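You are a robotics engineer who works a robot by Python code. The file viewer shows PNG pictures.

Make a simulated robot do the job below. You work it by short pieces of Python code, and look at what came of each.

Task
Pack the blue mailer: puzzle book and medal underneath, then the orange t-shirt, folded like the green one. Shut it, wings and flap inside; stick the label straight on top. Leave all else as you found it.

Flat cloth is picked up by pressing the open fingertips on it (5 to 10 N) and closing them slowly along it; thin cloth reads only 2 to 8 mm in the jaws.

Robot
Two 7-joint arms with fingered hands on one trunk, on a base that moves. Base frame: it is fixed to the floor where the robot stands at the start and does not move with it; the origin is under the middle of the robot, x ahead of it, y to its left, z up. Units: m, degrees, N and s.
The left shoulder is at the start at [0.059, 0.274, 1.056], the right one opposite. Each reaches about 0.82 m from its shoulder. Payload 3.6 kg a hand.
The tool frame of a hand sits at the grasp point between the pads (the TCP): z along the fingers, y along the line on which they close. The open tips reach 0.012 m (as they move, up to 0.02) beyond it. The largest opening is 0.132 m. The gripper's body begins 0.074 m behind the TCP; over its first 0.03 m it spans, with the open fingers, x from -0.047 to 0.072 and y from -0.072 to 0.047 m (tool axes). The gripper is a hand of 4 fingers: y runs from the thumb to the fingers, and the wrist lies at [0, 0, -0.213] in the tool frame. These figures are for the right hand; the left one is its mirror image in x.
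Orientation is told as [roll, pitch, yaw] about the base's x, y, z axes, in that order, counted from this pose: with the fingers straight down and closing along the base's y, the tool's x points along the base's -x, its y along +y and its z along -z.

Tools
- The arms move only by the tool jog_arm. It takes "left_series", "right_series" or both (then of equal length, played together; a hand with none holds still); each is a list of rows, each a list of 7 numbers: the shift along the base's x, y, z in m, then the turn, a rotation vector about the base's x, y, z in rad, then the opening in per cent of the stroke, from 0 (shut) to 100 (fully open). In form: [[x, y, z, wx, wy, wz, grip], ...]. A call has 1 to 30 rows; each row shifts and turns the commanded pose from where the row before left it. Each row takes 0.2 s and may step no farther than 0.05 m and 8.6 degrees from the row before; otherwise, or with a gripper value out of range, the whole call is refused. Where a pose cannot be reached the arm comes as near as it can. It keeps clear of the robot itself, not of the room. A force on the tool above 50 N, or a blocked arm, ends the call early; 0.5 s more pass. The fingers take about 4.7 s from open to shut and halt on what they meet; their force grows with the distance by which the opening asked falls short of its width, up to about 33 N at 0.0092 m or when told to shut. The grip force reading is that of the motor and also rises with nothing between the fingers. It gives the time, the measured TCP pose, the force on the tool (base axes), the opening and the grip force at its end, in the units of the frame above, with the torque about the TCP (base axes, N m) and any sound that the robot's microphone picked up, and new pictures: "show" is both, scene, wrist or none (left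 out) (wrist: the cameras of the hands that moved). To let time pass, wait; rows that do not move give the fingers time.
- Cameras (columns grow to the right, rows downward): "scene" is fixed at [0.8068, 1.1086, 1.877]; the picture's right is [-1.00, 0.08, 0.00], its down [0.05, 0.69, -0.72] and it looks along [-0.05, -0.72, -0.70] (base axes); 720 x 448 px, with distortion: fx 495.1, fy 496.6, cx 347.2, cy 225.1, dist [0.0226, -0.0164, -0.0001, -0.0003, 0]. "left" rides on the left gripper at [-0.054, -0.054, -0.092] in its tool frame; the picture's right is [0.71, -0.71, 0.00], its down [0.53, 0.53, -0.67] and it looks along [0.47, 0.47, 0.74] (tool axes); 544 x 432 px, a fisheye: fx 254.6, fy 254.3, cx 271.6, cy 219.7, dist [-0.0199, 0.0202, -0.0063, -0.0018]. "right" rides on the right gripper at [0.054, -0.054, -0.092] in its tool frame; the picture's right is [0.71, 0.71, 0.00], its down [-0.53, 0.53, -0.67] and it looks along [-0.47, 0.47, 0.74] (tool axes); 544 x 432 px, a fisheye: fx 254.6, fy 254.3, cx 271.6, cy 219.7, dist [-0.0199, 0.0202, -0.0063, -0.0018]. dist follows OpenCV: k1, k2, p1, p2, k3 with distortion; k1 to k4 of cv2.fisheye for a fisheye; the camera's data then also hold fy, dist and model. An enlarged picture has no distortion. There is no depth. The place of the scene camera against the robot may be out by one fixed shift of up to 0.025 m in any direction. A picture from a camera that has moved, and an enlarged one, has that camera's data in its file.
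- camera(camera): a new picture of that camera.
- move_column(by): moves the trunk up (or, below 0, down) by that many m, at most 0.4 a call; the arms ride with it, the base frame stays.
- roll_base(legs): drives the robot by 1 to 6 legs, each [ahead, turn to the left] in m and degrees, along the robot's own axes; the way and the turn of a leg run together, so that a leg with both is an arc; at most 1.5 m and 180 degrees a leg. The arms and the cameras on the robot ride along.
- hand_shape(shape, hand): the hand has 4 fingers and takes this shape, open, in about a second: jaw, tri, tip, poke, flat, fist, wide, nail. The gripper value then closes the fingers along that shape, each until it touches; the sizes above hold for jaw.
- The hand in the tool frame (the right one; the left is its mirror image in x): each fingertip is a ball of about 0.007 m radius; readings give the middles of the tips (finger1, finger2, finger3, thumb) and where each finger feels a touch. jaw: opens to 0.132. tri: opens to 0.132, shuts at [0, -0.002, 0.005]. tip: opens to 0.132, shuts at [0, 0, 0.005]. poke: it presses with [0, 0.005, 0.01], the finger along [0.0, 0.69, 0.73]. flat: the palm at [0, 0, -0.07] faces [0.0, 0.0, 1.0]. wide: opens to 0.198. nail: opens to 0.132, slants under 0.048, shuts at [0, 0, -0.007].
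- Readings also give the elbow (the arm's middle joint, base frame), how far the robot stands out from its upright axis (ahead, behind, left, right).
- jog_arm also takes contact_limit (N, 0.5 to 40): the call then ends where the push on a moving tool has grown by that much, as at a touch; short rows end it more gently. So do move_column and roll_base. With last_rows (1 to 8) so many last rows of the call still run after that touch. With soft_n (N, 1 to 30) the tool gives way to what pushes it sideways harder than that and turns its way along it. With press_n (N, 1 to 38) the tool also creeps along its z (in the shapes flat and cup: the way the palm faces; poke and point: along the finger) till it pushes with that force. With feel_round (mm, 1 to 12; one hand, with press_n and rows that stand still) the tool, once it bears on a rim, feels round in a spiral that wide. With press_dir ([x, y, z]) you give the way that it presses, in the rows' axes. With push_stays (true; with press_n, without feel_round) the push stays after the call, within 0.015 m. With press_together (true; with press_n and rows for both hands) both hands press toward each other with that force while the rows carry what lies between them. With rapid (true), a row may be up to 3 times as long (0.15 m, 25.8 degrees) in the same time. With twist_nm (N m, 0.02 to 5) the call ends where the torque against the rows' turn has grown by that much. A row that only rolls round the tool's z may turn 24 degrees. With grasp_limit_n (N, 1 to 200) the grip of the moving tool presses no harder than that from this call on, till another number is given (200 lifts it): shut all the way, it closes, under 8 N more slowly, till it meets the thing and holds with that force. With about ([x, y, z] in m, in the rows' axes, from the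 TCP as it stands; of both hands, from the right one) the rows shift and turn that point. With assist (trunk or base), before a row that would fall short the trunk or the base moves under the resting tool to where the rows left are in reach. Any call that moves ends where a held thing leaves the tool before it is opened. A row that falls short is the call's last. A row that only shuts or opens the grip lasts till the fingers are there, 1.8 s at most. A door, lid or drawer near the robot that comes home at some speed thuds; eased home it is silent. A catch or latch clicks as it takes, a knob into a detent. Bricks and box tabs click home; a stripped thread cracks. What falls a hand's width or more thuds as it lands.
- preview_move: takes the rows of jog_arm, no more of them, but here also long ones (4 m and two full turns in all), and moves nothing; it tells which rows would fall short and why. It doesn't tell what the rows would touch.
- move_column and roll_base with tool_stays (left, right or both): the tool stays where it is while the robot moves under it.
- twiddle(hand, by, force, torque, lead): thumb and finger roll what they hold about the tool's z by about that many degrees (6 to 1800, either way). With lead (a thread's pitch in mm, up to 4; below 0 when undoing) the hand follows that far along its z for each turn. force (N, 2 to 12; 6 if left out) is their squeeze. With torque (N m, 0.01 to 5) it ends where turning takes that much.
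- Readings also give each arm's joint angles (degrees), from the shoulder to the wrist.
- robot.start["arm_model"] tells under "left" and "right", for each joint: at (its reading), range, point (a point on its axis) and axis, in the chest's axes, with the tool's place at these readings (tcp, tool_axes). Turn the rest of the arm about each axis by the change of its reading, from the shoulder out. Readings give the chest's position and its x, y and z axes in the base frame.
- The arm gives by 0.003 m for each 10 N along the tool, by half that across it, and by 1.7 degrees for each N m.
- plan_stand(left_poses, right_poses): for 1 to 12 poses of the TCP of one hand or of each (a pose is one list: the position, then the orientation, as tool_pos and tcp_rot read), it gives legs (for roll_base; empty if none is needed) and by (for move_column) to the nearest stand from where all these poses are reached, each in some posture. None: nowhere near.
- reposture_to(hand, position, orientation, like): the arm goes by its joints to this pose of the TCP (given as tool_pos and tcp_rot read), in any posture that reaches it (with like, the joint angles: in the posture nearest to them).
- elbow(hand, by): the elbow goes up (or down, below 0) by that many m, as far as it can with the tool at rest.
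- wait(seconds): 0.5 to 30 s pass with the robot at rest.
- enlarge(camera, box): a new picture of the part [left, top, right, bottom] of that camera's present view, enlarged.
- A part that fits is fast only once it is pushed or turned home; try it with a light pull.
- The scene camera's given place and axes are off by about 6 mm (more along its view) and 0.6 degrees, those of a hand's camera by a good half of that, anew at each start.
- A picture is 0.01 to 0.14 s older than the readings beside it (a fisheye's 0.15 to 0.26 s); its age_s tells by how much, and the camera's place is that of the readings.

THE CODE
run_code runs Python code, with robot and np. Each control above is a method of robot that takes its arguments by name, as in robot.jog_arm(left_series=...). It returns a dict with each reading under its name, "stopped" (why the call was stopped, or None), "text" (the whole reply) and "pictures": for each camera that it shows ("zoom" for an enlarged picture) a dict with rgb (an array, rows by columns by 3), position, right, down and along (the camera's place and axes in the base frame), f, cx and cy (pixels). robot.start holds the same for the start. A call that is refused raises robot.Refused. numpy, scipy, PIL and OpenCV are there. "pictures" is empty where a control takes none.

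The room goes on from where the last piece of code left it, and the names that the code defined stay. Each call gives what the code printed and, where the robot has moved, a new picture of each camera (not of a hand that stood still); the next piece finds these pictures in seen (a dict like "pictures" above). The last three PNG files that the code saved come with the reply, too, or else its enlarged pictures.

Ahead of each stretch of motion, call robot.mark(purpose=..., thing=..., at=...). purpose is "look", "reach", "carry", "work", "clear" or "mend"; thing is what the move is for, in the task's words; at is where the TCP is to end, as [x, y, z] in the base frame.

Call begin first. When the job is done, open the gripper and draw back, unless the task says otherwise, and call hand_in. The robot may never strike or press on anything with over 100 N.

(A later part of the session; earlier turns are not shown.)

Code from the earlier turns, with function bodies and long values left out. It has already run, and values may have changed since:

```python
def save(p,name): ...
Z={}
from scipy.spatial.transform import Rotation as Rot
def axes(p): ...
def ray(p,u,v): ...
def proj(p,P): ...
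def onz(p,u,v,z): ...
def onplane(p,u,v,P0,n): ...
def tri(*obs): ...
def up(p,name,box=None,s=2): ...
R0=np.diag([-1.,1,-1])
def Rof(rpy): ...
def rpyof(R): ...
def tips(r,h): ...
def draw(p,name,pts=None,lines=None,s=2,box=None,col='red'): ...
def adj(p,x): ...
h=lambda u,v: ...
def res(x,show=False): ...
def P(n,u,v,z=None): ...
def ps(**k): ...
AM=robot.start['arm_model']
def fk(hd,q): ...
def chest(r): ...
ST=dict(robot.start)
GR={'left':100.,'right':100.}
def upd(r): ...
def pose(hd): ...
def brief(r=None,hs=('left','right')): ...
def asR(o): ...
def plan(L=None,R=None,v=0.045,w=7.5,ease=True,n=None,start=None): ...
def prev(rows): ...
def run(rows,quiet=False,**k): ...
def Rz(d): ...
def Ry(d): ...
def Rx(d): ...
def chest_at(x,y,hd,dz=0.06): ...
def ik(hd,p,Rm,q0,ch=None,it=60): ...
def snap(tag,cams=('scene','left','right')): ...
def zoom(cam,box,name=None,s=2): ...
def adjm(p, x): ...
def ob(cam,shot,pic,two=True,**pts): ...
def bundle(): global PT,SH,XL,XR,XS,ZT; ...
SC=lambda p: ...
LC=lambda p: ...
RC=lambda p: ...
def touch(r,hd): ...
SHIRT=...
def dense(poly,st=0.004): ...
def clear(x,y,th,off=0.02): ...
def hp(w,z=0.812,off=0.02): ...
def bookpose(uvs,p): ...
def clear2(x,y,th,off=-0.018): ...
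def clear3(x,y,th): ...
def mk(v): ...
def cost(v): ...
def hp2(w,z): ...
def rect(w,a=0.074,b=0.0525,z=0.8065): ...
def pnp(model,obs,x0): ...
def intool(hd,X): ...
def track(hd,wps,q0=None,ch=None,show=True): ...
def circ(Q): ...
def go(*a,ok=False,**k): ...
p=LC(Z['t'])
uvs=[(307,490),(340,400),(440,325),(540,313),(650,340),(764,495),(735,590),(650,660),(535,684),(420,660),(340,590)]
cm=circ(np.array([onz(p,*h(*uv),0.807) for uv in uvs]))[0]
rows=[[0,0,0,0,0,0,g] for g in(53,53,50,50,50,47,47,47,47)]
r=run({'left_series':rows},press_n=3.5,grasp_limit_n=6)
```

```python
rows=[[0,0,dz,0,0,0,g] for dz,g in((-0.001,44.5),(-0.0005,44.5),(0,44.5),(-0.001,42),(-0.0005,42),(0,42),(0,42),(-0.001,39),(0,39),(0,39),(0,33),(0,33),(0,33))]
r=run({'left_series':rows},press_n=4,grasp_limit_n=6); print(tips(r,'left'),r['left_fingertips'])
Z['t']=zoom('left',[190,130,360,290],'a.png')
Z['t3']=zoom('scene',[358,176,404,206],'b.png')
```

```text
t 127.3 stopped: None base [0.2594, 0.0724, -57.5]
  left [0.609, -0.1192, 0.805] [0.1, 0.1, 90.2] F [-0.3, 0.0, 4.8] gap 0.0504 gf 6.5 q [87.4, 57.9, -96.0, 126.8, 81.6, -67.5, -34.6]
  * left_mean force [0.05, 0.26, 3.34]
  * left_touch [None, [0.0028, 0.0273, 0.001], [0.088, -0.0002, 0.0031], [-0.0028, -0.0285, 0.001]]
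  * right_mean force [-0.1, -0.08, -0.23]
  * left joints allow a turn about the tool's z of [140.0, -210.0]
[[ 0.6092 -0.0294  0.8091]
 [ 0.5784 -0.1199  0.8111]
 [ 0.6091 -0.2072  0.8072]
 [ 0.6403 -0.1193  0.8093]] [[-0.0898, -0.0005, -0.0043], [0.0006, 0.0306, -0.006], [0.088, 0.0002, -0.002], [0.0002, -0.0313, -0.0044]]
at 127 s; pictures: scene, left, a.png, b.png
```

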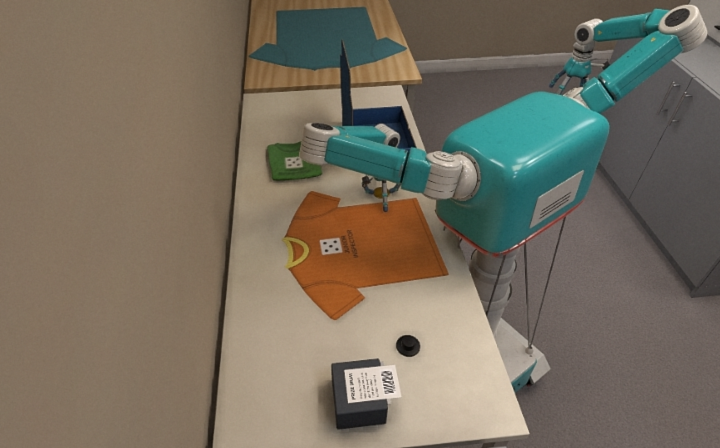

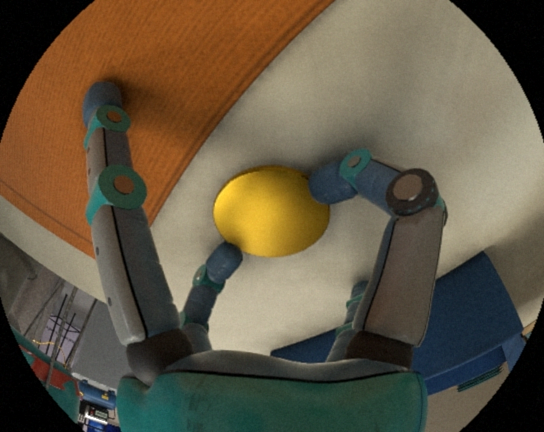

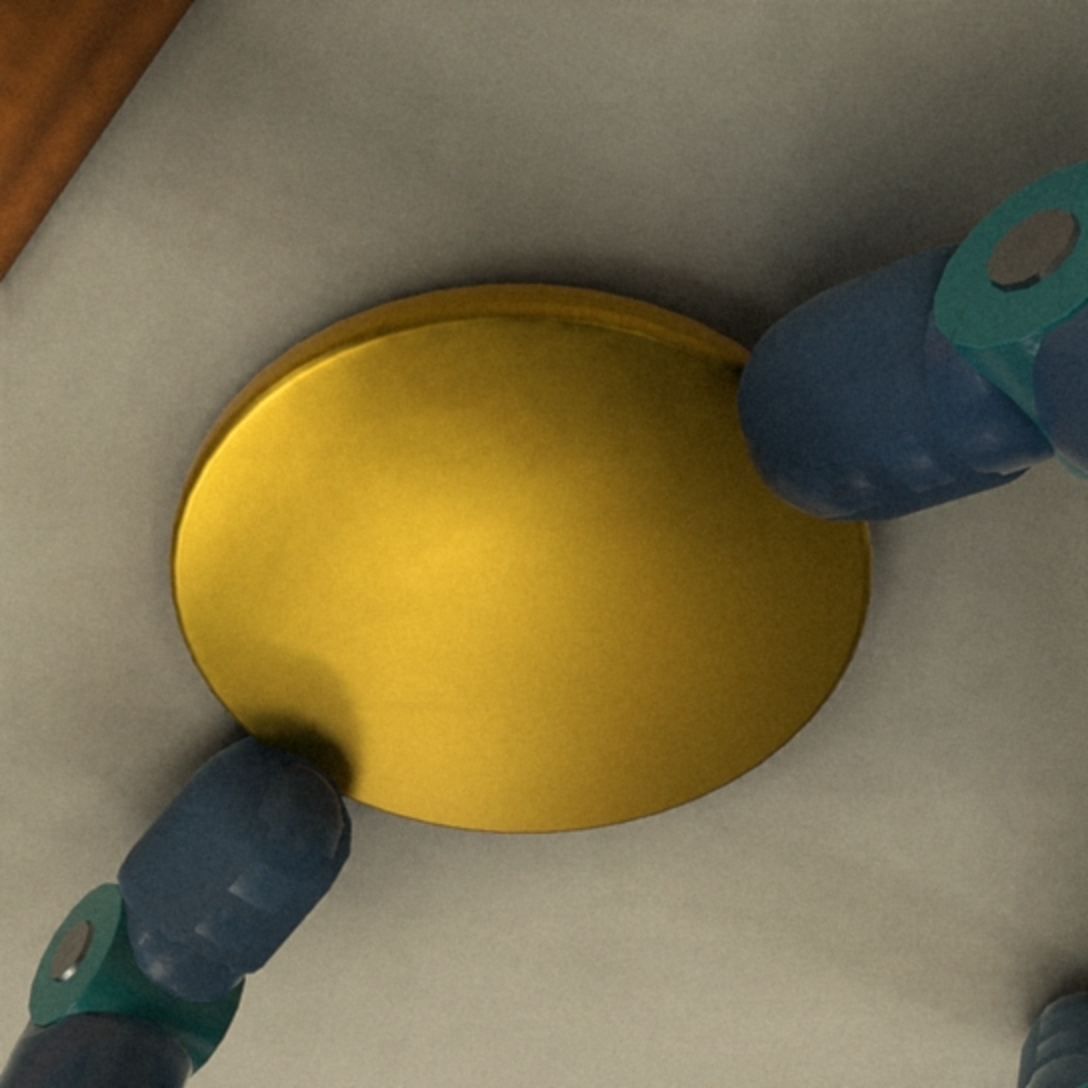

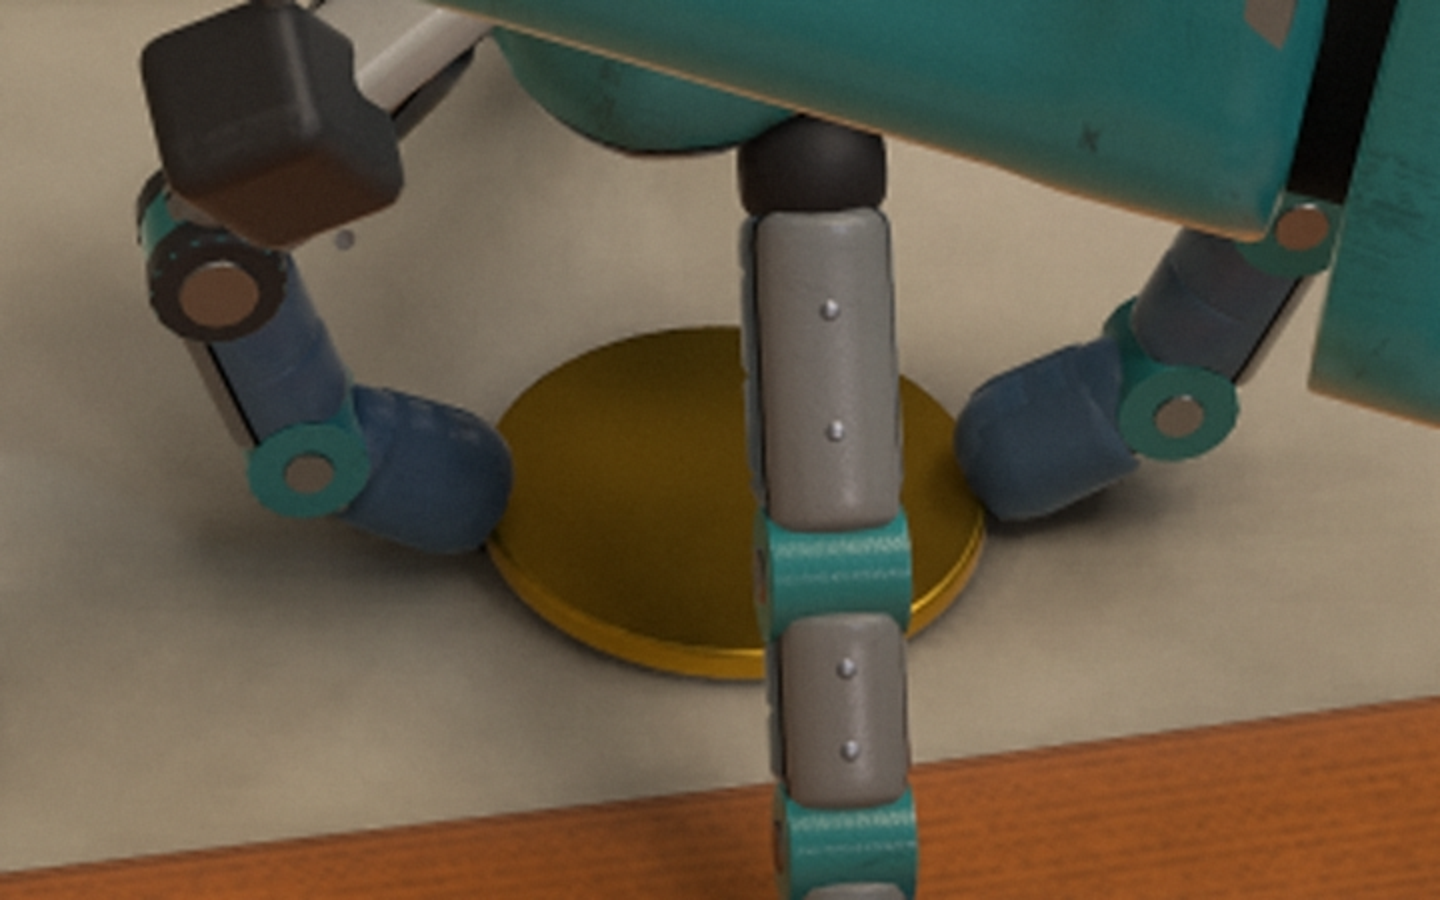

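```python
robot.mark(purpose='carry',thing='medal',at=[0.575,-0.35,0.815])
r=run({'left_series':[[0,0,dz,0,0,0,33] for dz in(0.003,0.005,0.006)]}); print(r['left_fingertips'])
Z['t3']=zoom('scene',[358,172,404,206],'b.png')
```

```text
t 128.5 stopped: None base [0.2594, 0.0724, -57.5]
  left [0.6088, -0.1194, 0.8172] [0.0, 0.2, 90.1] F [-0.3, -0.2, -0.7] gap 0.0504 gf 6.0 q [88.6, 58.8, -95.0, 127.7, 83.2, -68.4, -34.7]
  * left_touch [None, [0.0028, 0.0263, 0.0013], None, [-0.0017, -0.0283, 0.0017]]
  * left joints allow a turn about the tool's z of [130.0, -210.0]
[[-0.0804, -0.0002, 0.0024], [0.0006, 0.0306, -0.006], [0.0756, -0.0008, 0.0043], [0.0002, -0.0313, -0.0044]]
at 129 s; pictures: scene, left, b.png
```

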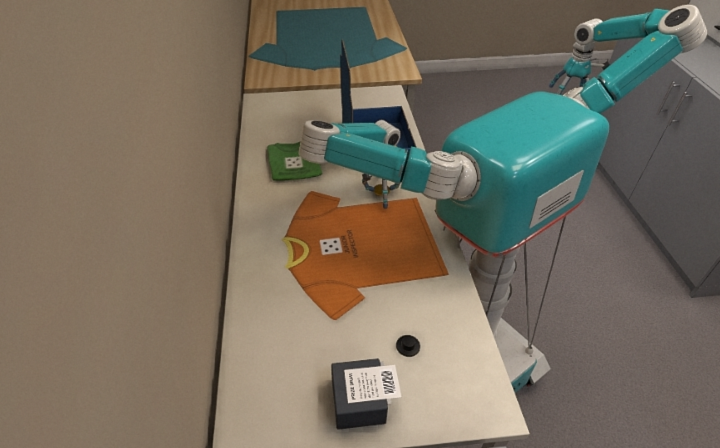

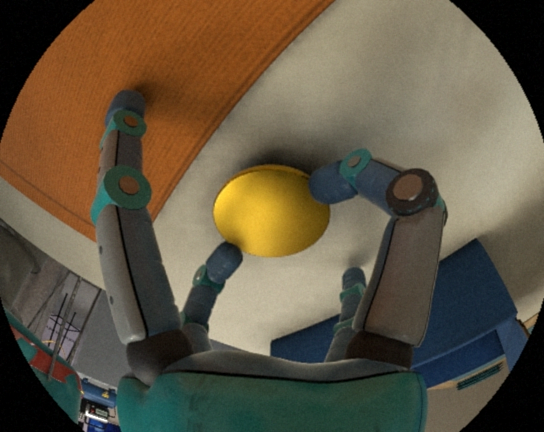

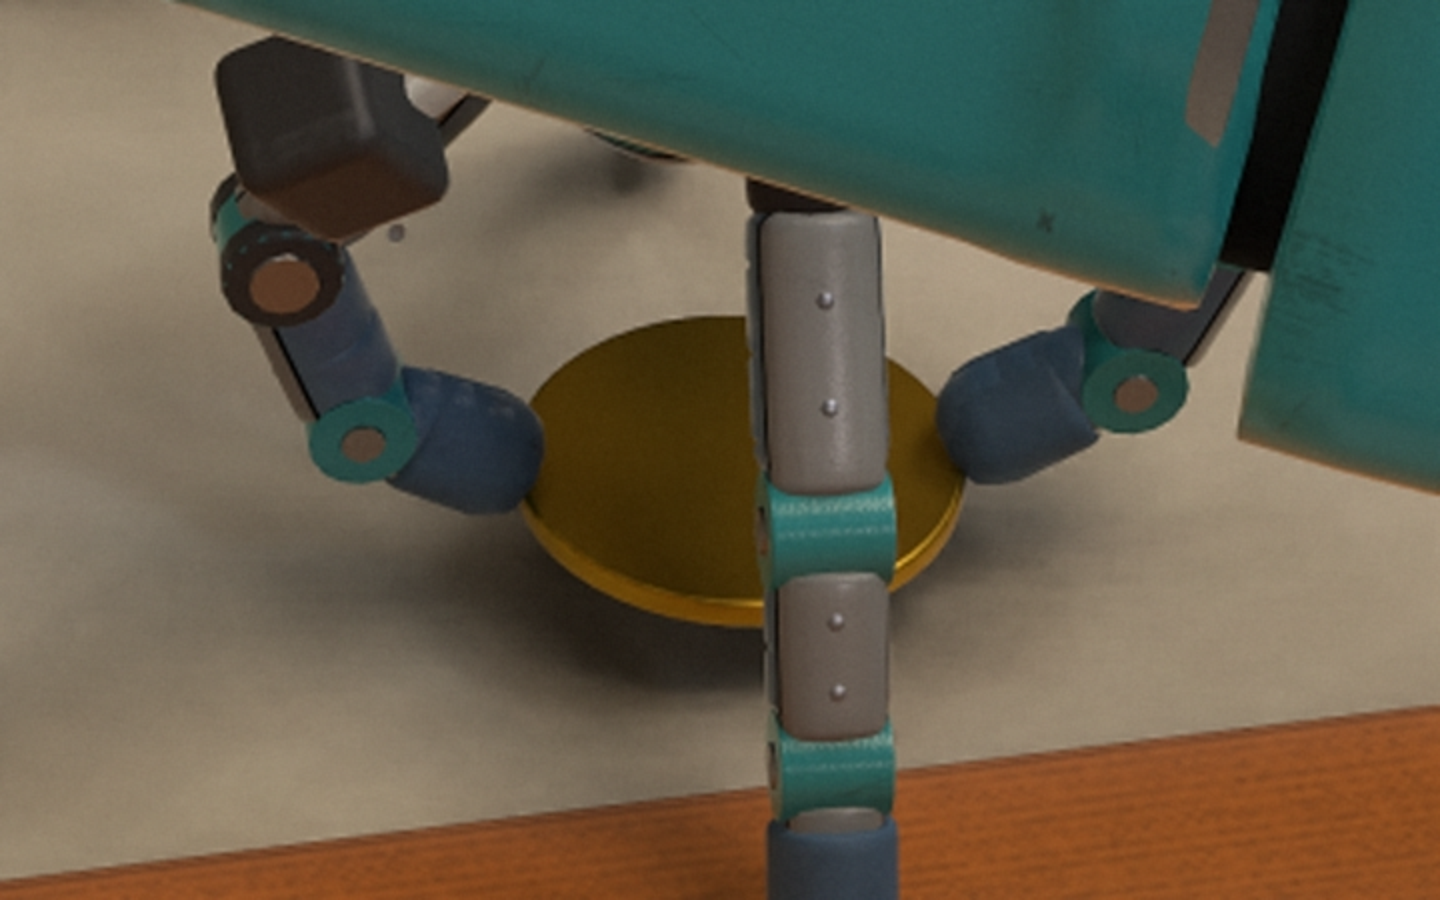

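```python
W2=[((0.608,-0.125,0.86),(0,0,90),33),((0.598,-0.175,0.897),(0,0,90)),((0.578,-0.28,0.90),(0,0,91)),((0.573,-0.365,0.892),(0,0,92)),((0.573,-0.372,0.86),(0,0,92)),((0.573,-0.372,0.829),(0,0,92))]
r=go(L=W2,v=0.022); print(r['left_fingertips'])
r=go(L=[((0.573,-0.372,0.816),(0,0,92),33)],v=0.004,contact_limit=2,check=False,ok=True); print(r['left_fingertips'])
```

```text
rows 18 every row is in reach
left fingertips at the last pose, as now bent (base frame): [[0.57, -0.292, 0.827], [0.542, -0.373, 0.835], [0.575, -0.447, 0.825], [0.604, -0.37, 0.834]]
t 132.6 stopped: None base [0.2594, 0.0724, -57.5]
  left [0.573, -0.3717, 0.8288] [0.2, 0.0, 91.9] F [-0.2, 0.4, -0.4] gap 0.0504 gf 5.8 q [94.1, 17.8, -89.6, 56.9, 100.4, -76.4, -64.1]
  * left_touch [None, [0.0024, 0.0272, 0.0002], None, [-0.002, -0.0288, 0.0001]]
  * left joints allow a turn about the tool's z of [100.0, -240.0]
[[-0.0804, -0.0002, 0.0024], [0.0006, 0.0306, -0.006], [0.0756, -0.0008, 0.0043], [0.0002, -0.0313, -0.0044]]
t 133.9 stopped: None base [0.2594, 0.0724, -57.5]
  left [0.5735, -0.372, 0.8164] [-0.2, 0.1, 91.9] F [-0.4, -0.1, 0.9] gap 0.0504 gf 6.2 q [93.0, 16.9, -90.1, 56.1, 99.3, -75.6, -64.1]
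  * left_touch [None, [0.0014, 0.0269, -0.0005], [0.0749, -0.0001, 0.008], [-0.0014, -0.0277, 0.0008]]
  * left joints allow a turn about the tool's z of [100.0, -240.0]
[[-0.0804, -0.0002, 0.0024], [0.0006, 0.0306, -0.006], [0.077, -0.0005, 0.0032], [0.0002, -0.0313, -0.0044]]
at 134 s; pictures: scene, left
```

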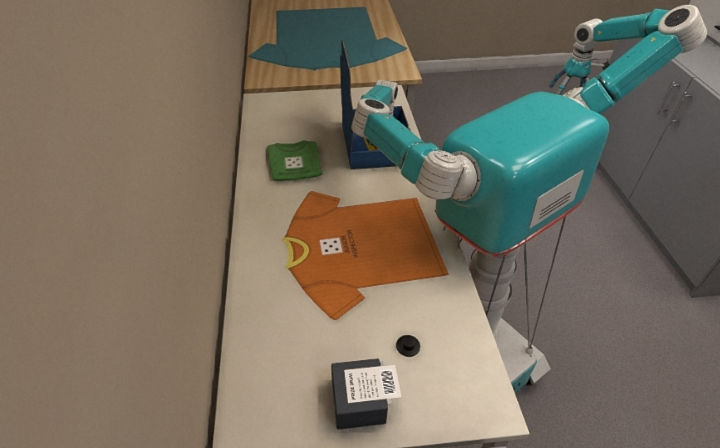

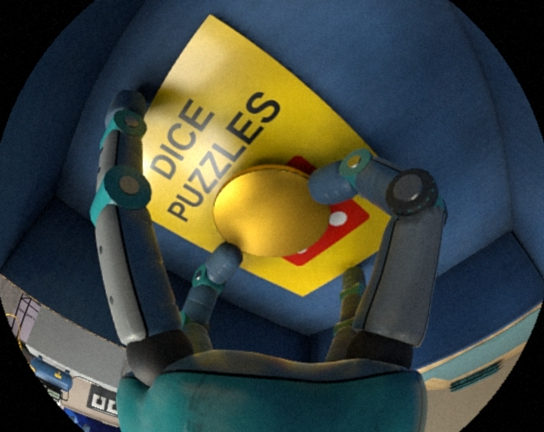

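```python
robot.mark(purpose='clear',thing='medal',at=[0.60,-0.17,0.93])
r=run({'left_series':[[0,0,0.0005,0,0,0,41],[0,0,0.001,0,0,0,44],[0,0,0.002,0,0,0,47],[0,0,0.003,0,0,0,49],[0,0,0.006,0,0,0,50]]},grasp_limit_n=200,quiet=True)
print(r['stopped'],r['left_finger_gap'],r.get('left_touch'))
r=go(L=[((0.573,-0.368,0.90),(0,0,92),52),((0.577,-0.28,0.925),(0,0,92)),((0.605,-0.16,0.93),(0,0,100))],v=0.04)
Z['t']=zoom('scene',[330,95,430,175],'a.png')
```

```text
None 0.0644 None
rows 9 every row is in reach
left fingertips at the last pose, as now bent (base frame): [[0.588, -0.067, 0.938], [0.565, -0.167, 0.928], [0.62, -0.253, 0.939], [0.642, -0.153, 0.928]]
t 137.7 stopped: None base [0.2594, 0.0724, -57.5]
  left [0.6039, -0.1594, 0.9297] [0.0, -0.1, 100.3] F [-0.3, 0.1, 0.2] gap 0.0683 gf 0.0 q [100.1, 58.9, -85.6, 120.6, 102.2, -78.2, -31.6]
  * left joints allow a turn about the tool's z of [140.0, -210.0]
at 138 s; pictures: scene, left, a.png
```

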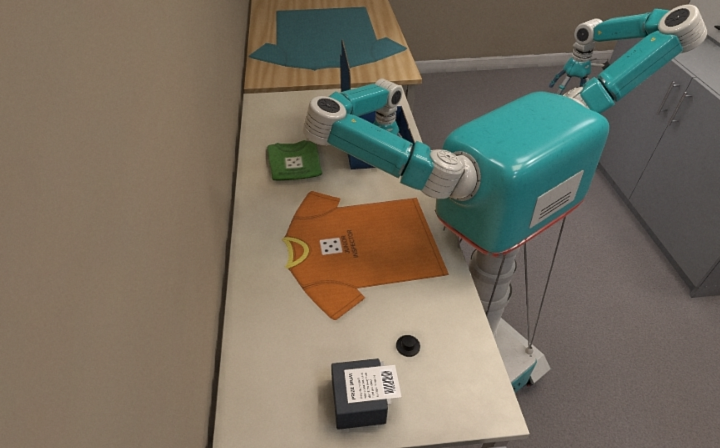

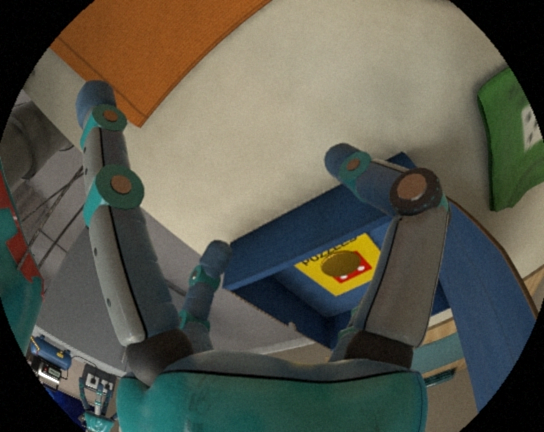

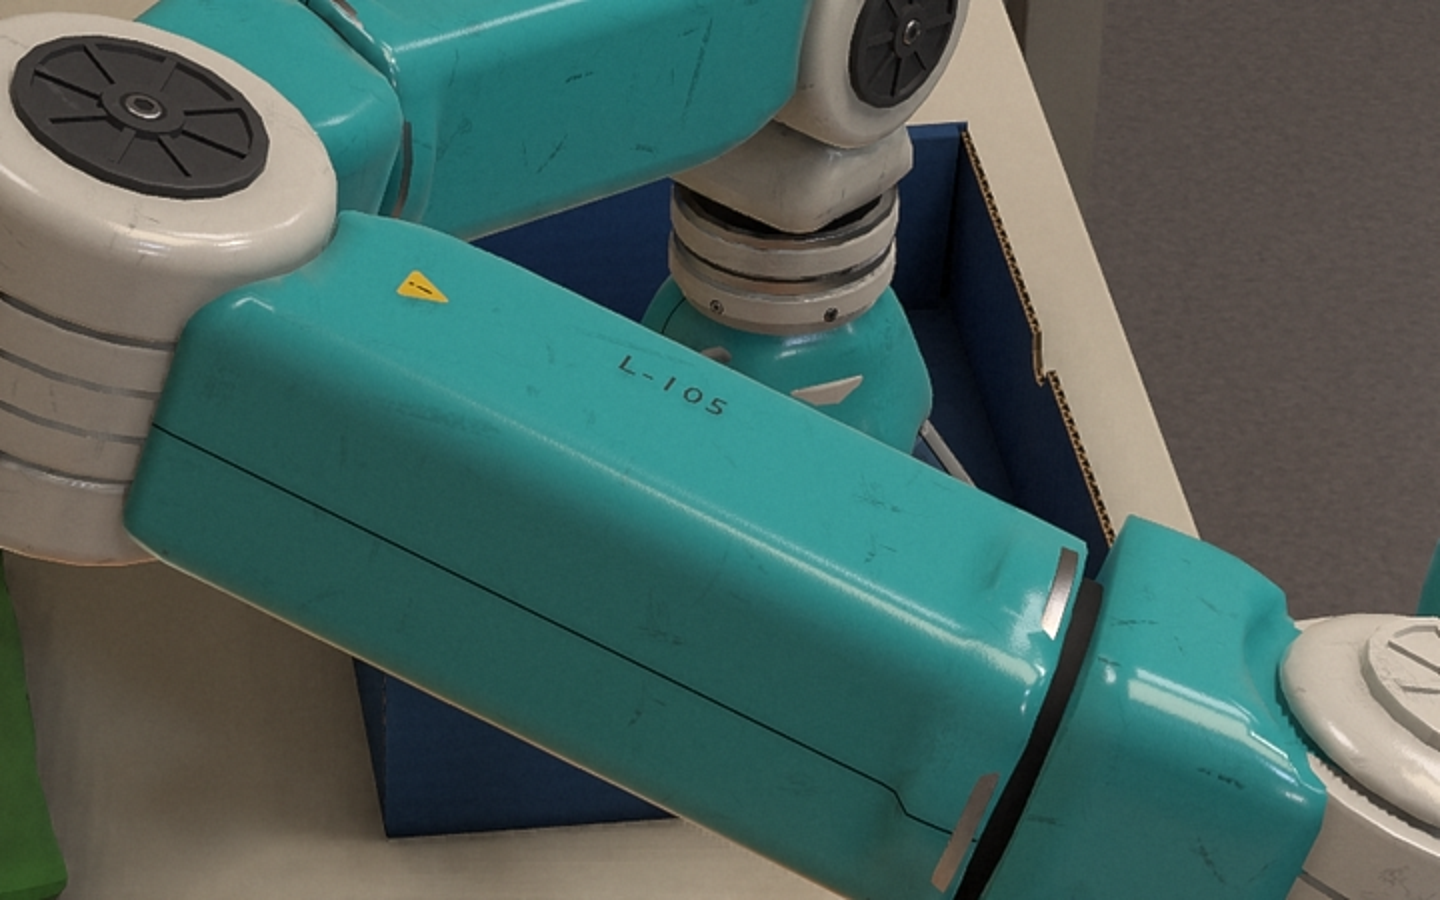

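```python
Z['g1']=zoom('left',[465,50,544,225],'a.png')
Z['g2']=zoom('scene',[260,135,328,187],'b.png')
```

```text
at 138 s; pictures: a.png, b.png
```

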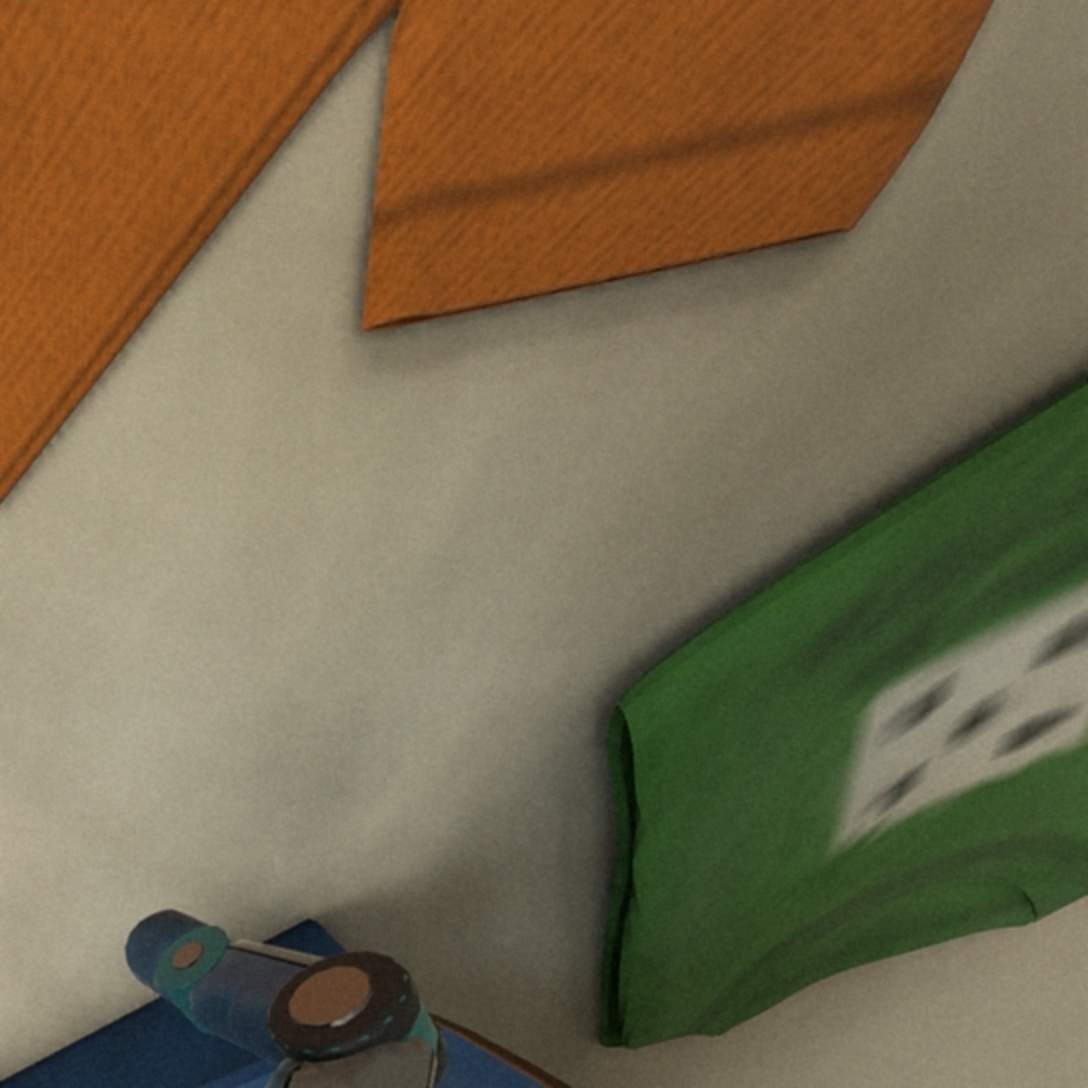

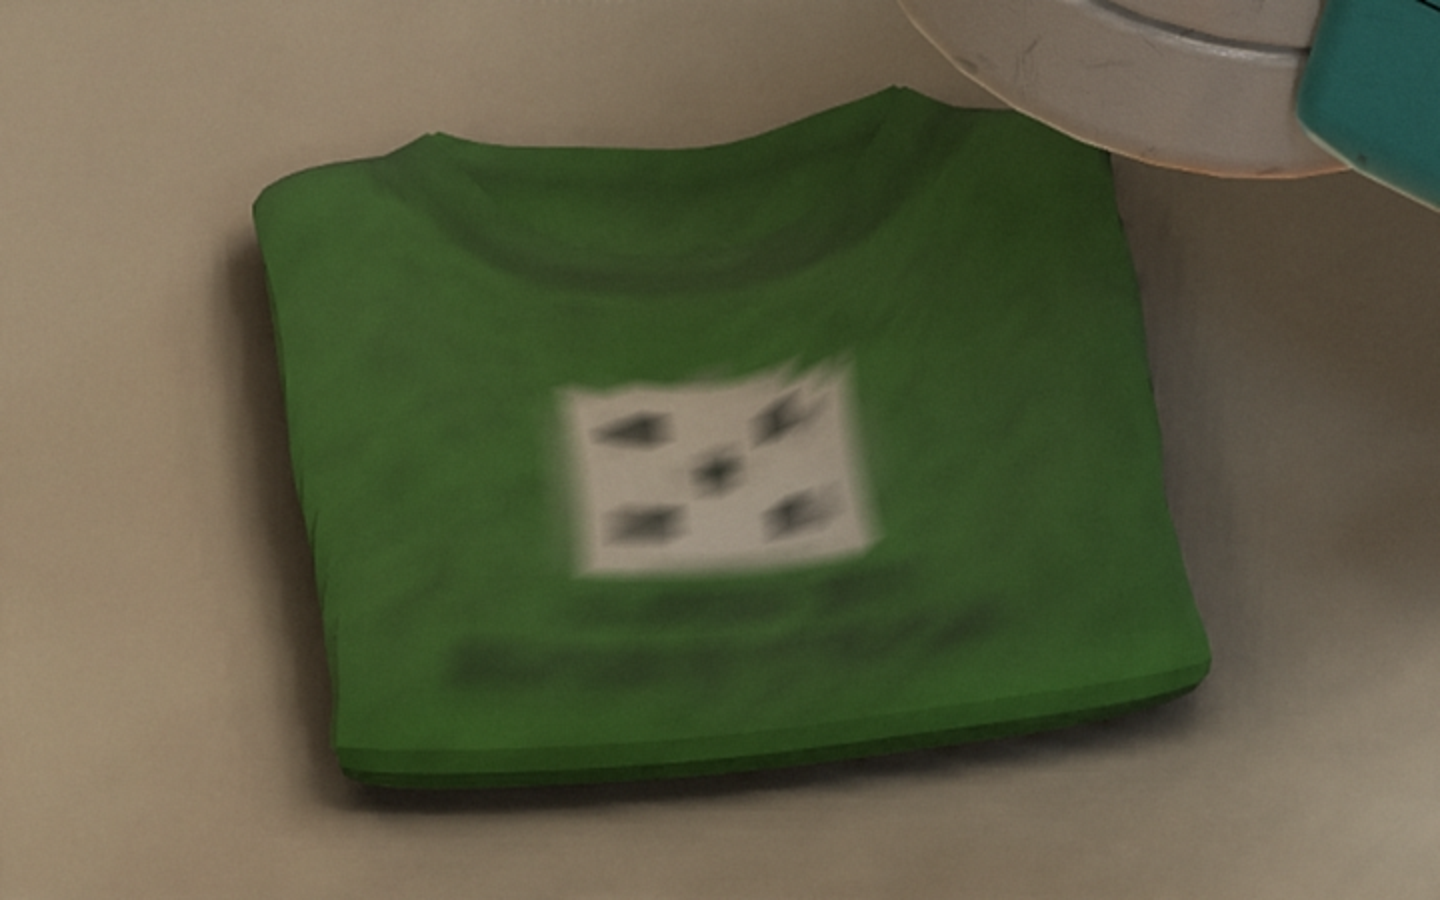

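```python
Hm=(SHIRT[0]+SHIRT[1])/2; Nm=(SHIRT[6]+SHIRT[7])/2; a_=(Nm-Hm)/np.linalg.norm(Nm-Hm); n_=np.cross([0,0,1],a_); print(Hm,a_,np.degrees(np.arctan2(a_[1],a_[0])))
STs=np.c_[(SHIRT-Hm)@a_,(SHIRT-Hm)@n_]; print(STs.round(3).tolist())
sp=lambda s,t,z:np.r_[(Hm+s*a_+t*n_)[:2],z]
def chest2(x,y,hd,z=1.09): return (np.array([x,y,z])+Rz(hd)@[0.011,0,0],Rz(hd)@Ry(3.1))
def RT(yaw,tilt,tdir):  # hand with yaw, fingers leaning toward compass direction tdir
    return Rz(tdir)@Ry(-tilt)@Rz(yaw-tdir)@R0
ch=chest2(0.255,0.06,-30)
qL=track('left',[(sp(0.405,-0.085,0.86),(0,0,185.7)),(sp(0.405,-0.085,0.815),(0,0,185.7)),((0.85,0.14,1.0),RT(200,20,-60)),((0.80,0.24,1.17),RT(230,40,-40))],ch=ch)
for y in (5.7,-174.3):
    qR=track('right',[((0.36,-0.3,0.95),(0,0,-30+(y+30)*.5)),(sp(0.03,-0.085,0.9),(0,0,y)),(sp(0.03,-0.085,0.815),(0,0,y)),((0.50,0.02,1.0),RT(y+15,20,-60)),((0.57,-0.05,1.17),RT(y+45,40,-40))],ch=ch)
    ch0=chest2(0.245,0.06,0)
    track('right',[((0.87,-0.03,1.17),RT(y+84.3,50,0)),((0.7,-0.03,1.0),RT(y+84.3,30,0)),((0.53,-0.03,0.825),RT(y+84.3,5,0))],qR,ch=ch0)
track('left',[((0.87,0.345,1.17),RT(270,50,0)),((0.7,0.345,1.0),RT(270,30,0)),((0.53,0.345,0.825),RT(270,5,0))],qL,ch=ch0)
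```

```text
[0.4845 0.0808 0.805 ] [0.9949 0.1008 0.    ] 5.786082699607453
[[-0.002, -0.166], [0.002, 0.166], [0.26, 0.163], [0.247, 0.199], [0.336, 0.257], [0.405, 0.14], [0.449, 0.055], [0.448, -0.055], [0.406, -0.145], [0.336, -0.262], [0.242, -0.211], [0.259, -0.17], [-0.002, -0.166]]
left [0.896  0.0371 0.86  ] [   0.    0. -174.] q [ 90.  54. -92.  73. 103. -75. -20.] err 0.0 elbow [0.75 0.28 1.14]
left [0.896  0.0371 0.815 ] [   0.    0. -174.] q [ 86.  52. -93.  71. 101. -71. -20.] err 0.0 elbow [0.75 0.27 1.12]
left [0.85 0.14 1.  ] [  20.    3. -159.] q [ 96.  92. -85. 110. 105. -67.  -3.] err 0.0 elbow [0.67 0.46 1.21]
left [0.8  0.24 1.17] [  40.    0. -130.] q [111. 119. -72. 122. 109. -76.  22.] err 0.0 elbow [0.56 0.55 1.2 ]
right [ 0.36 -0.3   0.95] [  0.   0. -12.] q [-21. 146.  34. 140. -54.  51. 132.] err 0.0059 elbow [ 0.15 -0.4   1.33]
right [ 0.5229 -0.0007  0.9   ] [0. 0. 6.] q [-61. 146.  89. 126. -77.  61. 171.] err 0.3102 elbow [ 0.21 -0.45  1.26]
right [ 0.5229 -0.0007  0.815 ] [0. 0. 6.] q [-65. 146.  82. 129. -93.  59. 171.] err 0.3452 elbow [ 0.21 -0.45  1.24]
right [0.5  0.02 1.  ] [-20.  -3.  21.] q [-32. 146.  90. 124. -60.  65. 159.] err 0.3353 elbow [ 0.16 -0.4   1.33]
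right [ 0.57 -0.05  1.17] [-40.   0.  51.] q [-25. 146.  90. 110. -68.  80. 114.] err 0.2928 elbow [ 0.15 -0.38  1.34]
right [ 0.87 -0.03  1.17] [-50.  -0.  90.] q [ -58.  146.   90.   86. -104.   69.   73.] err 0.2453 elbow [ 0.45 -0.4   1.27]
right [ 0.7  -0.03  1.  ] [-30.   0.  90.] q [-65. 146.  89. 116. -98.  73.  93.] err 0.2251 elbow [ 0.46 -0.41  1.25]
right [ 0.53  -0.03   0.825] [-5.  0. 90.] q [-65. 146.  72. 135. -99.  55. 115.] err 0.1808 elbow [ 0.47 -0.41  1.24]
right [ 0.36 -0.3   0.95] [   0.    0. -102.] q [ -3. 146.   8. 143. -18.  31. 171.] err 0.1037 elbow [ 0.1  -0.37  1.35]
right [ 0.5229 -0.0007  0.9   ] [   0.    0. -174.] q [-61. 146.  89. 126. 103. -61. 171.] err 0.3102 elbow [ 0.21 -0.45  1.26]
right [ 0.5229 -0.0007  0.815 ] [   0.    0. -174.] q [-65. 146.  82. 129.  87. -59. 171.] err 0.3452 elbow [ 0.21 -0.45  1.24]
right [0.5  0.02 1.  ] [  20.    3. -159.] q [-32. 146.  90. 124. 120. -65. 159.] err 0.3353 elbow [ 0.16 -0.4   1.33]
right [ 0.57 -0.05  1.17] [  40.   -0. -129.] q [-25. 146.  90. 110. 112. -80. 114.] err 0.2928 elbow [ 0.15 -0.38  1.34]
right [ 0.87 -0.03  1.17] [ 50.   0. -90.] q [-58. 146.  90.  86.  76. -69.  73.] err 0.2453 elbow [ 0.45 -0.4   1.27]
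right [ 0.7  -0.03  1.  ] [ 30.   0. -90.] q [-65. 146.  89. 116.  82. -73.  93.] err 0.2251 elbow [ 0.46 -0.41  1.25]
right [ 0.53  -0.03   0.825] [  5.   0. -90.] q [-65. 146.  72. 135.  81. -55. 114.] err 0.1808 elbow [ 0.47 -0.41  1.24]
left [0.87  0.345 1.17 ] [ 50.   0. -90.] q [108.  70. -77.  93.  76. -68.  52.] err 0.0 elbow [0.5  0.54 1.24]
left [0.7   0.345 1.   ] [ 30.   0. -90.] q [ 98.  85. -82. 130.  79. -72.  71.] err 0.0 elbow [0.45 0.59 1.21]
left [0.53  0.345 0.825] [  5.   0. -90.] q [ 123.   67. -146.  143.   64.  -40.  100.] err 0.0244 elbow [0.5  0.52 1.27]
at 138 s; pictures: none, as the robot has not moved
```

```python
def ik(hd,p,Rm,q0,ch=None,it=40,pull=0.15):
    c,C=ch or chest(ST); pl=C.T@(np.array(p)-c); Rl=C.T@asR(Rm); q=np.array(q0,float); rg=np.array(AM[hd]['range']); mid=rg.mean(1); hw=(rg[:,1]-rg[:,0])/2
    for i in range(it):
        t,Rt,pts,ax=fk(hd,q); e=np.r_[pl-t,0.2*Rot.from_matrix(Rl@Rt.T).as_rotvec()]
        if np.linalg.norm(e)<2e-4 and i>3: break
        J=np.vstack([np.cross(ax,t-pts).T,0.2*ax.T])
        mar=np.minimum(q-rg[:,0],rg[:,1]-q); Wt=np.diag(np.clip(mar/25,0.05,1))
        Ji=Wt@J.T@np.linalg.inv(J@Wt@J.T+1e-4*np.eye(6)); dq=Ji@e
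        if i<3:
            u=(q-mid)/hw; g=-0.6*u**5; g[0]+=-(q[0]-90)/150; g[2]+=-(q[2]+85)/150
            nv=np.linalg.svd(J)[2][-1]; dq=dq+nv*np.clip(nv@g*pull*3,-0.08,0.08)
        dq*=min(1,0.2/np.abs(dq).max())
        q=np.clip(q+np.degrees(dq),rg[:,0]+1,rg[:,1]-1)
    return q,np.linalg.norm(e),c+C@pts[3]
y=5.7
qR=track('right',[((0.36,-0.42,0.96),(0,0,-15)),((0.47,-0.2,0.94),(0,0,0)),(sp(0.03,-0.085,0.9),(0,0,y)),(sp(0.03,-0.085,0.815),(0,0,y)),((0.53,0.02,1.0),RT(y+15,20,-60)),((0.62,-0.08,1.17),RT(y+45,40,-40))],ch=ch)
track('right',[((0.87,-0.03,1.17),RT(y+84.3,50,0)),((0.7,-0.03,1.0),RT(y+84.3,30,0)),((0.54,-0.03,0.825),RT(y+84.3,5,0))],qR,ch=ch0)
track('left',[((0.87,0.345,1.17),RT(270,50,0)),((0.7,0.345,1.0),RT(270,30,0)),((0.54,0.345,0.825),RT(270,5,0))],qL,ch=ch0)
```

```text
right [ 0.36 -0.42  0.96] [  0.   0. -15.] q [ 76.  98. -63. 131. -74.  86. 126.] err 0.0 elbow [ 0.08 -0.5   1.18]
right [ 0.47 -0.2   0.94] [0. 0. 0.] q [104.  52. -84. 129. -77.  77. 157.] err 0.0 elbow [ 0.33 -0.45  1.21]
right [ 0.5229 -0.0007  0.9   ] [0. 0. 6.] q [112.  12. -85. 104. -77.  72. 166.] err 0.0 elbow [ 0.46 -0.27  1.2 ]
right [ 0.5229 -0.0007  0.815 ] [0. 0. 6.] q [102.   7. -92. 102. -89.  69. 169.] err 0.0 elbow [ 0.47 -0.26  1.13]
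right [0.53 0.02 1.  ] [-20.  -3.  21.] q [128.   5. -77.  96. -74.  91. 155.] err 0.0 elbow [ 0.44 -0.19  1.26]
right [ 0.62 -0.08  1.17] [-40.   0.  51.] q [136.  22. -75.  91. -86.  99. 105.] err 0.0 elbow [ 0.39 -0.25  1.33]
right [ 0.87 -0.03  1.17] [-50.  -0.  90.] q [ 115.   43.  -79.   83. -110.   76.   69.] err 0.0 elbow [ 0.57 -0.28  1.26]
right [ 0.7  -0.03  1.  ] [-30.   0.  90.] q [ 107.   48.  -81.  118. -102.   83.   96.] err 0.0 elbow [ 0.57 -0.32  1.22]
right [ 0.54  -0.03   0.825] [-5.  0. 90.] q [  90.   38.  -90.  131. -104.   77.  113.] err 0.0 elbow [ 0.6  -0.3   1.12]
left [0.87  0.345 1.17 ] [ 50.   0. -90.] q [106.  70. -74.  93.  74. -70.  52.] err 0.0 elbow [0.5  0.54 1.23]
left [0.7   0.345 1.   ] [ 30.   0. -90.] q [ 96.  84. -79. 130.  79. -73.  71.] err 0.0 elbow [0.45 0.59 1.2 ]
left [0.54  0.345 0.825] [  5.   0. -90.] q [ 77.  82. -90. 143.  71. -70.  83.] err 0.0164 elbow [0.45 0.61 1.14]
at 138 s; pictures: none, as the robot has not moved
```

```python
P1=sp(0.405,-0.085,0.85); P2=sp(0.03,-0.085,0.85)
robot.mark(purpose='reach',thing='orange t-shirt',at=list(P1.round(3)))
upd(robot.hand_shape(shape='tip',hand='left')); upd(robot.hand_shape(shape='tip',hand='right')); GR['left']=GR['right']=100
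r=upd(robot.roll_base(legs=[[0,27]])); brief(r)
pr,_=pose('right'); plf,_=pose('left')
WL=[(plf+[0.04,0.01,0],(0,0,140),90),((0.80,0.04,0.91),(0,0,160),70),((0.87,0.04,0.88),(0,0,177),52),(P1,(0,0,185.7),45)]
WR=[((0.33,-0.43,0.97),(0,0,25),90),((0.45,-0.27,0.95),(0,0,85),70),((0.505,-0.10,0.91),(0,0,145),52),(P2,(0,0,185.7),45)]
rows=plan(L=WL,R=WR,w=8); prev(rows); track('right',WR)
```

```text
t 141.8 stopped: None base [0.2545, 0.0595, -30.6]
  left [0.6671, 0.0075, 0.9299] [0.0, -0.1, 127.4] F [-0.3, 0.2, 0.0] gap 0.1313 gf 0.1 q [100.1, 58.9, -85.6, 120.4, 102.3, -78.3, -31.8]
  right [0.1729, -0.4961, 0.9879] [-0.1, 0.0, -30.7] F [0.1, -0.2, -0.7] gap 0.1316 gf 0.0 q [44.2, 145.9, -57.7, 129.2, -53.8, 65.3, 88.4]
rows 29 every row is in reach
left fingertips at the last pose, as now bent (base frame): [[0.803, 0.028, 0.857], [0.903, -0.035, 0.845], [0.991, 0.047, 0.859], [0.889, 0.11, 0.845]]
right fingertips at the last pose, as now bent (base frame): [[0.617, 0.009, 0.859], [0.53, -0.072, 0.845], [0.428, -0.01, 0.859], [0.515, 0.072, 0.845]]
right [ 0.33 -0.43  0.97] [ 0.  0. 25.] q [ 90. 105. -78. 133. -72.  84.  81.] err 0.0 elbow [ 0.05 -0.48  1.2 ]
right [ 0.45 -0.27  0.95] [ 0.  0. 85.] q [ 99.  65. -80. 131. -76.  81.  59.] err 0.0 elbow [ 0.26 -0.49  1.2 ]
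right [ 0.505 -0.1    0.91 ] [  0.   0. 145.] q [103.  29. -81. 117. -82.  78.  22.] err 0.0 elbow [ 0.42 -0.37  1.18]
right [ 0.5229 -0.0007  0.85  ] [   0.    0. -174.] q [101.   8. -85. 103. -88.  76. -12.] err 0.0 elbow [ 0.46 -0.28  1.13]
at 142 s; pictures: scene, right, left
```

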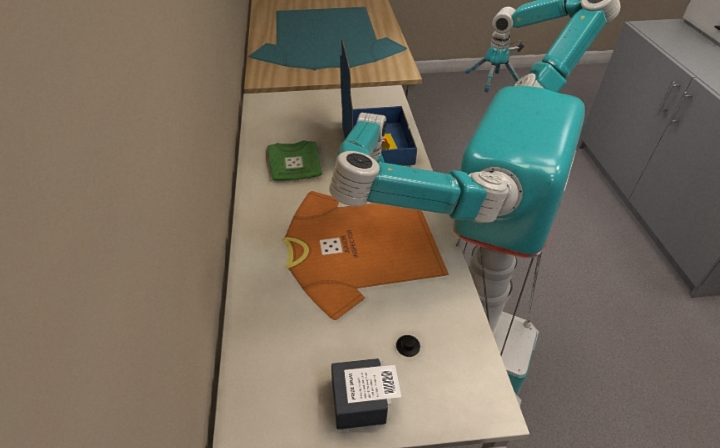

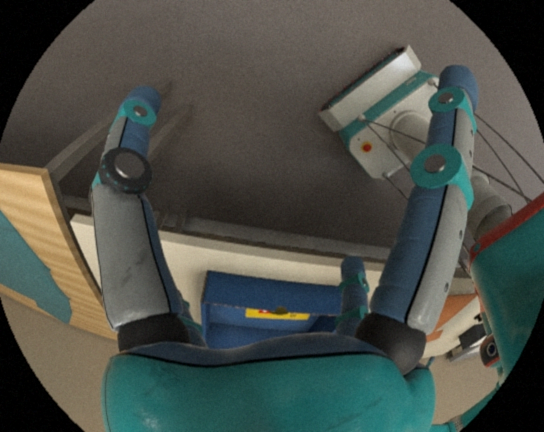

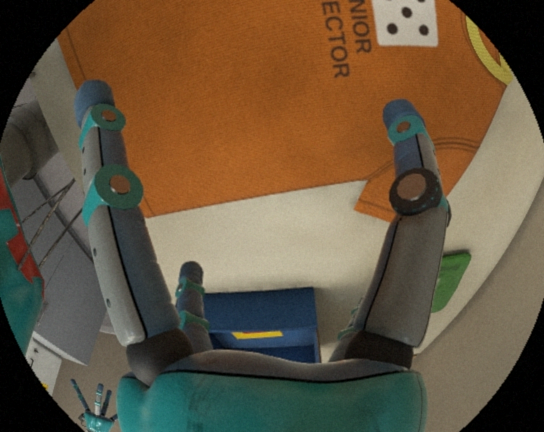

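```python
r=run(rows,grasp_limit_n=200)
assert not r['stopped']
D=snap('overshirt')
for hd,Cf in(('left',LC),('right',RC)):
    T=tips(ST,hd); draw(Cf(D[hd]),hd+'.png',pts=T*[1,1,0]+[0,0,0.805],lines=[SHIRT,[sp(0,-0.085,.805),sp(0.44,-0.085,.805)]],col='cyan')
```

```text
t 148.6 stopped: None base [0.2545, 0.0595, -30.5]
  left [0.8965, 0.037, 0.8494] [-0.1, 0.0, -174.2] F [-0.3, 0.3, 0.4] gap 0.0605 gf 0.1 q [88.5, 55.5, -91.8, 74.3, 102.0, -74.7, -19.1]
  right [0.5231, -0.0008, 0.8499] [0.0, 0.0, -174.3] F [-0.3, -0.4, -0.2] gap 0.0595 gf 0.0 q [88.7, 5.6, -74.9, 102.9, -97.7, 90.8, -12.7]
  * left joints allow a turn about the tool's z of [150.0, -190.0]
  * right joints allow a turn about the tool's z of [190.0, -160.0]
at 149 s; pictures: scene, right, left, left.png, right.png
```

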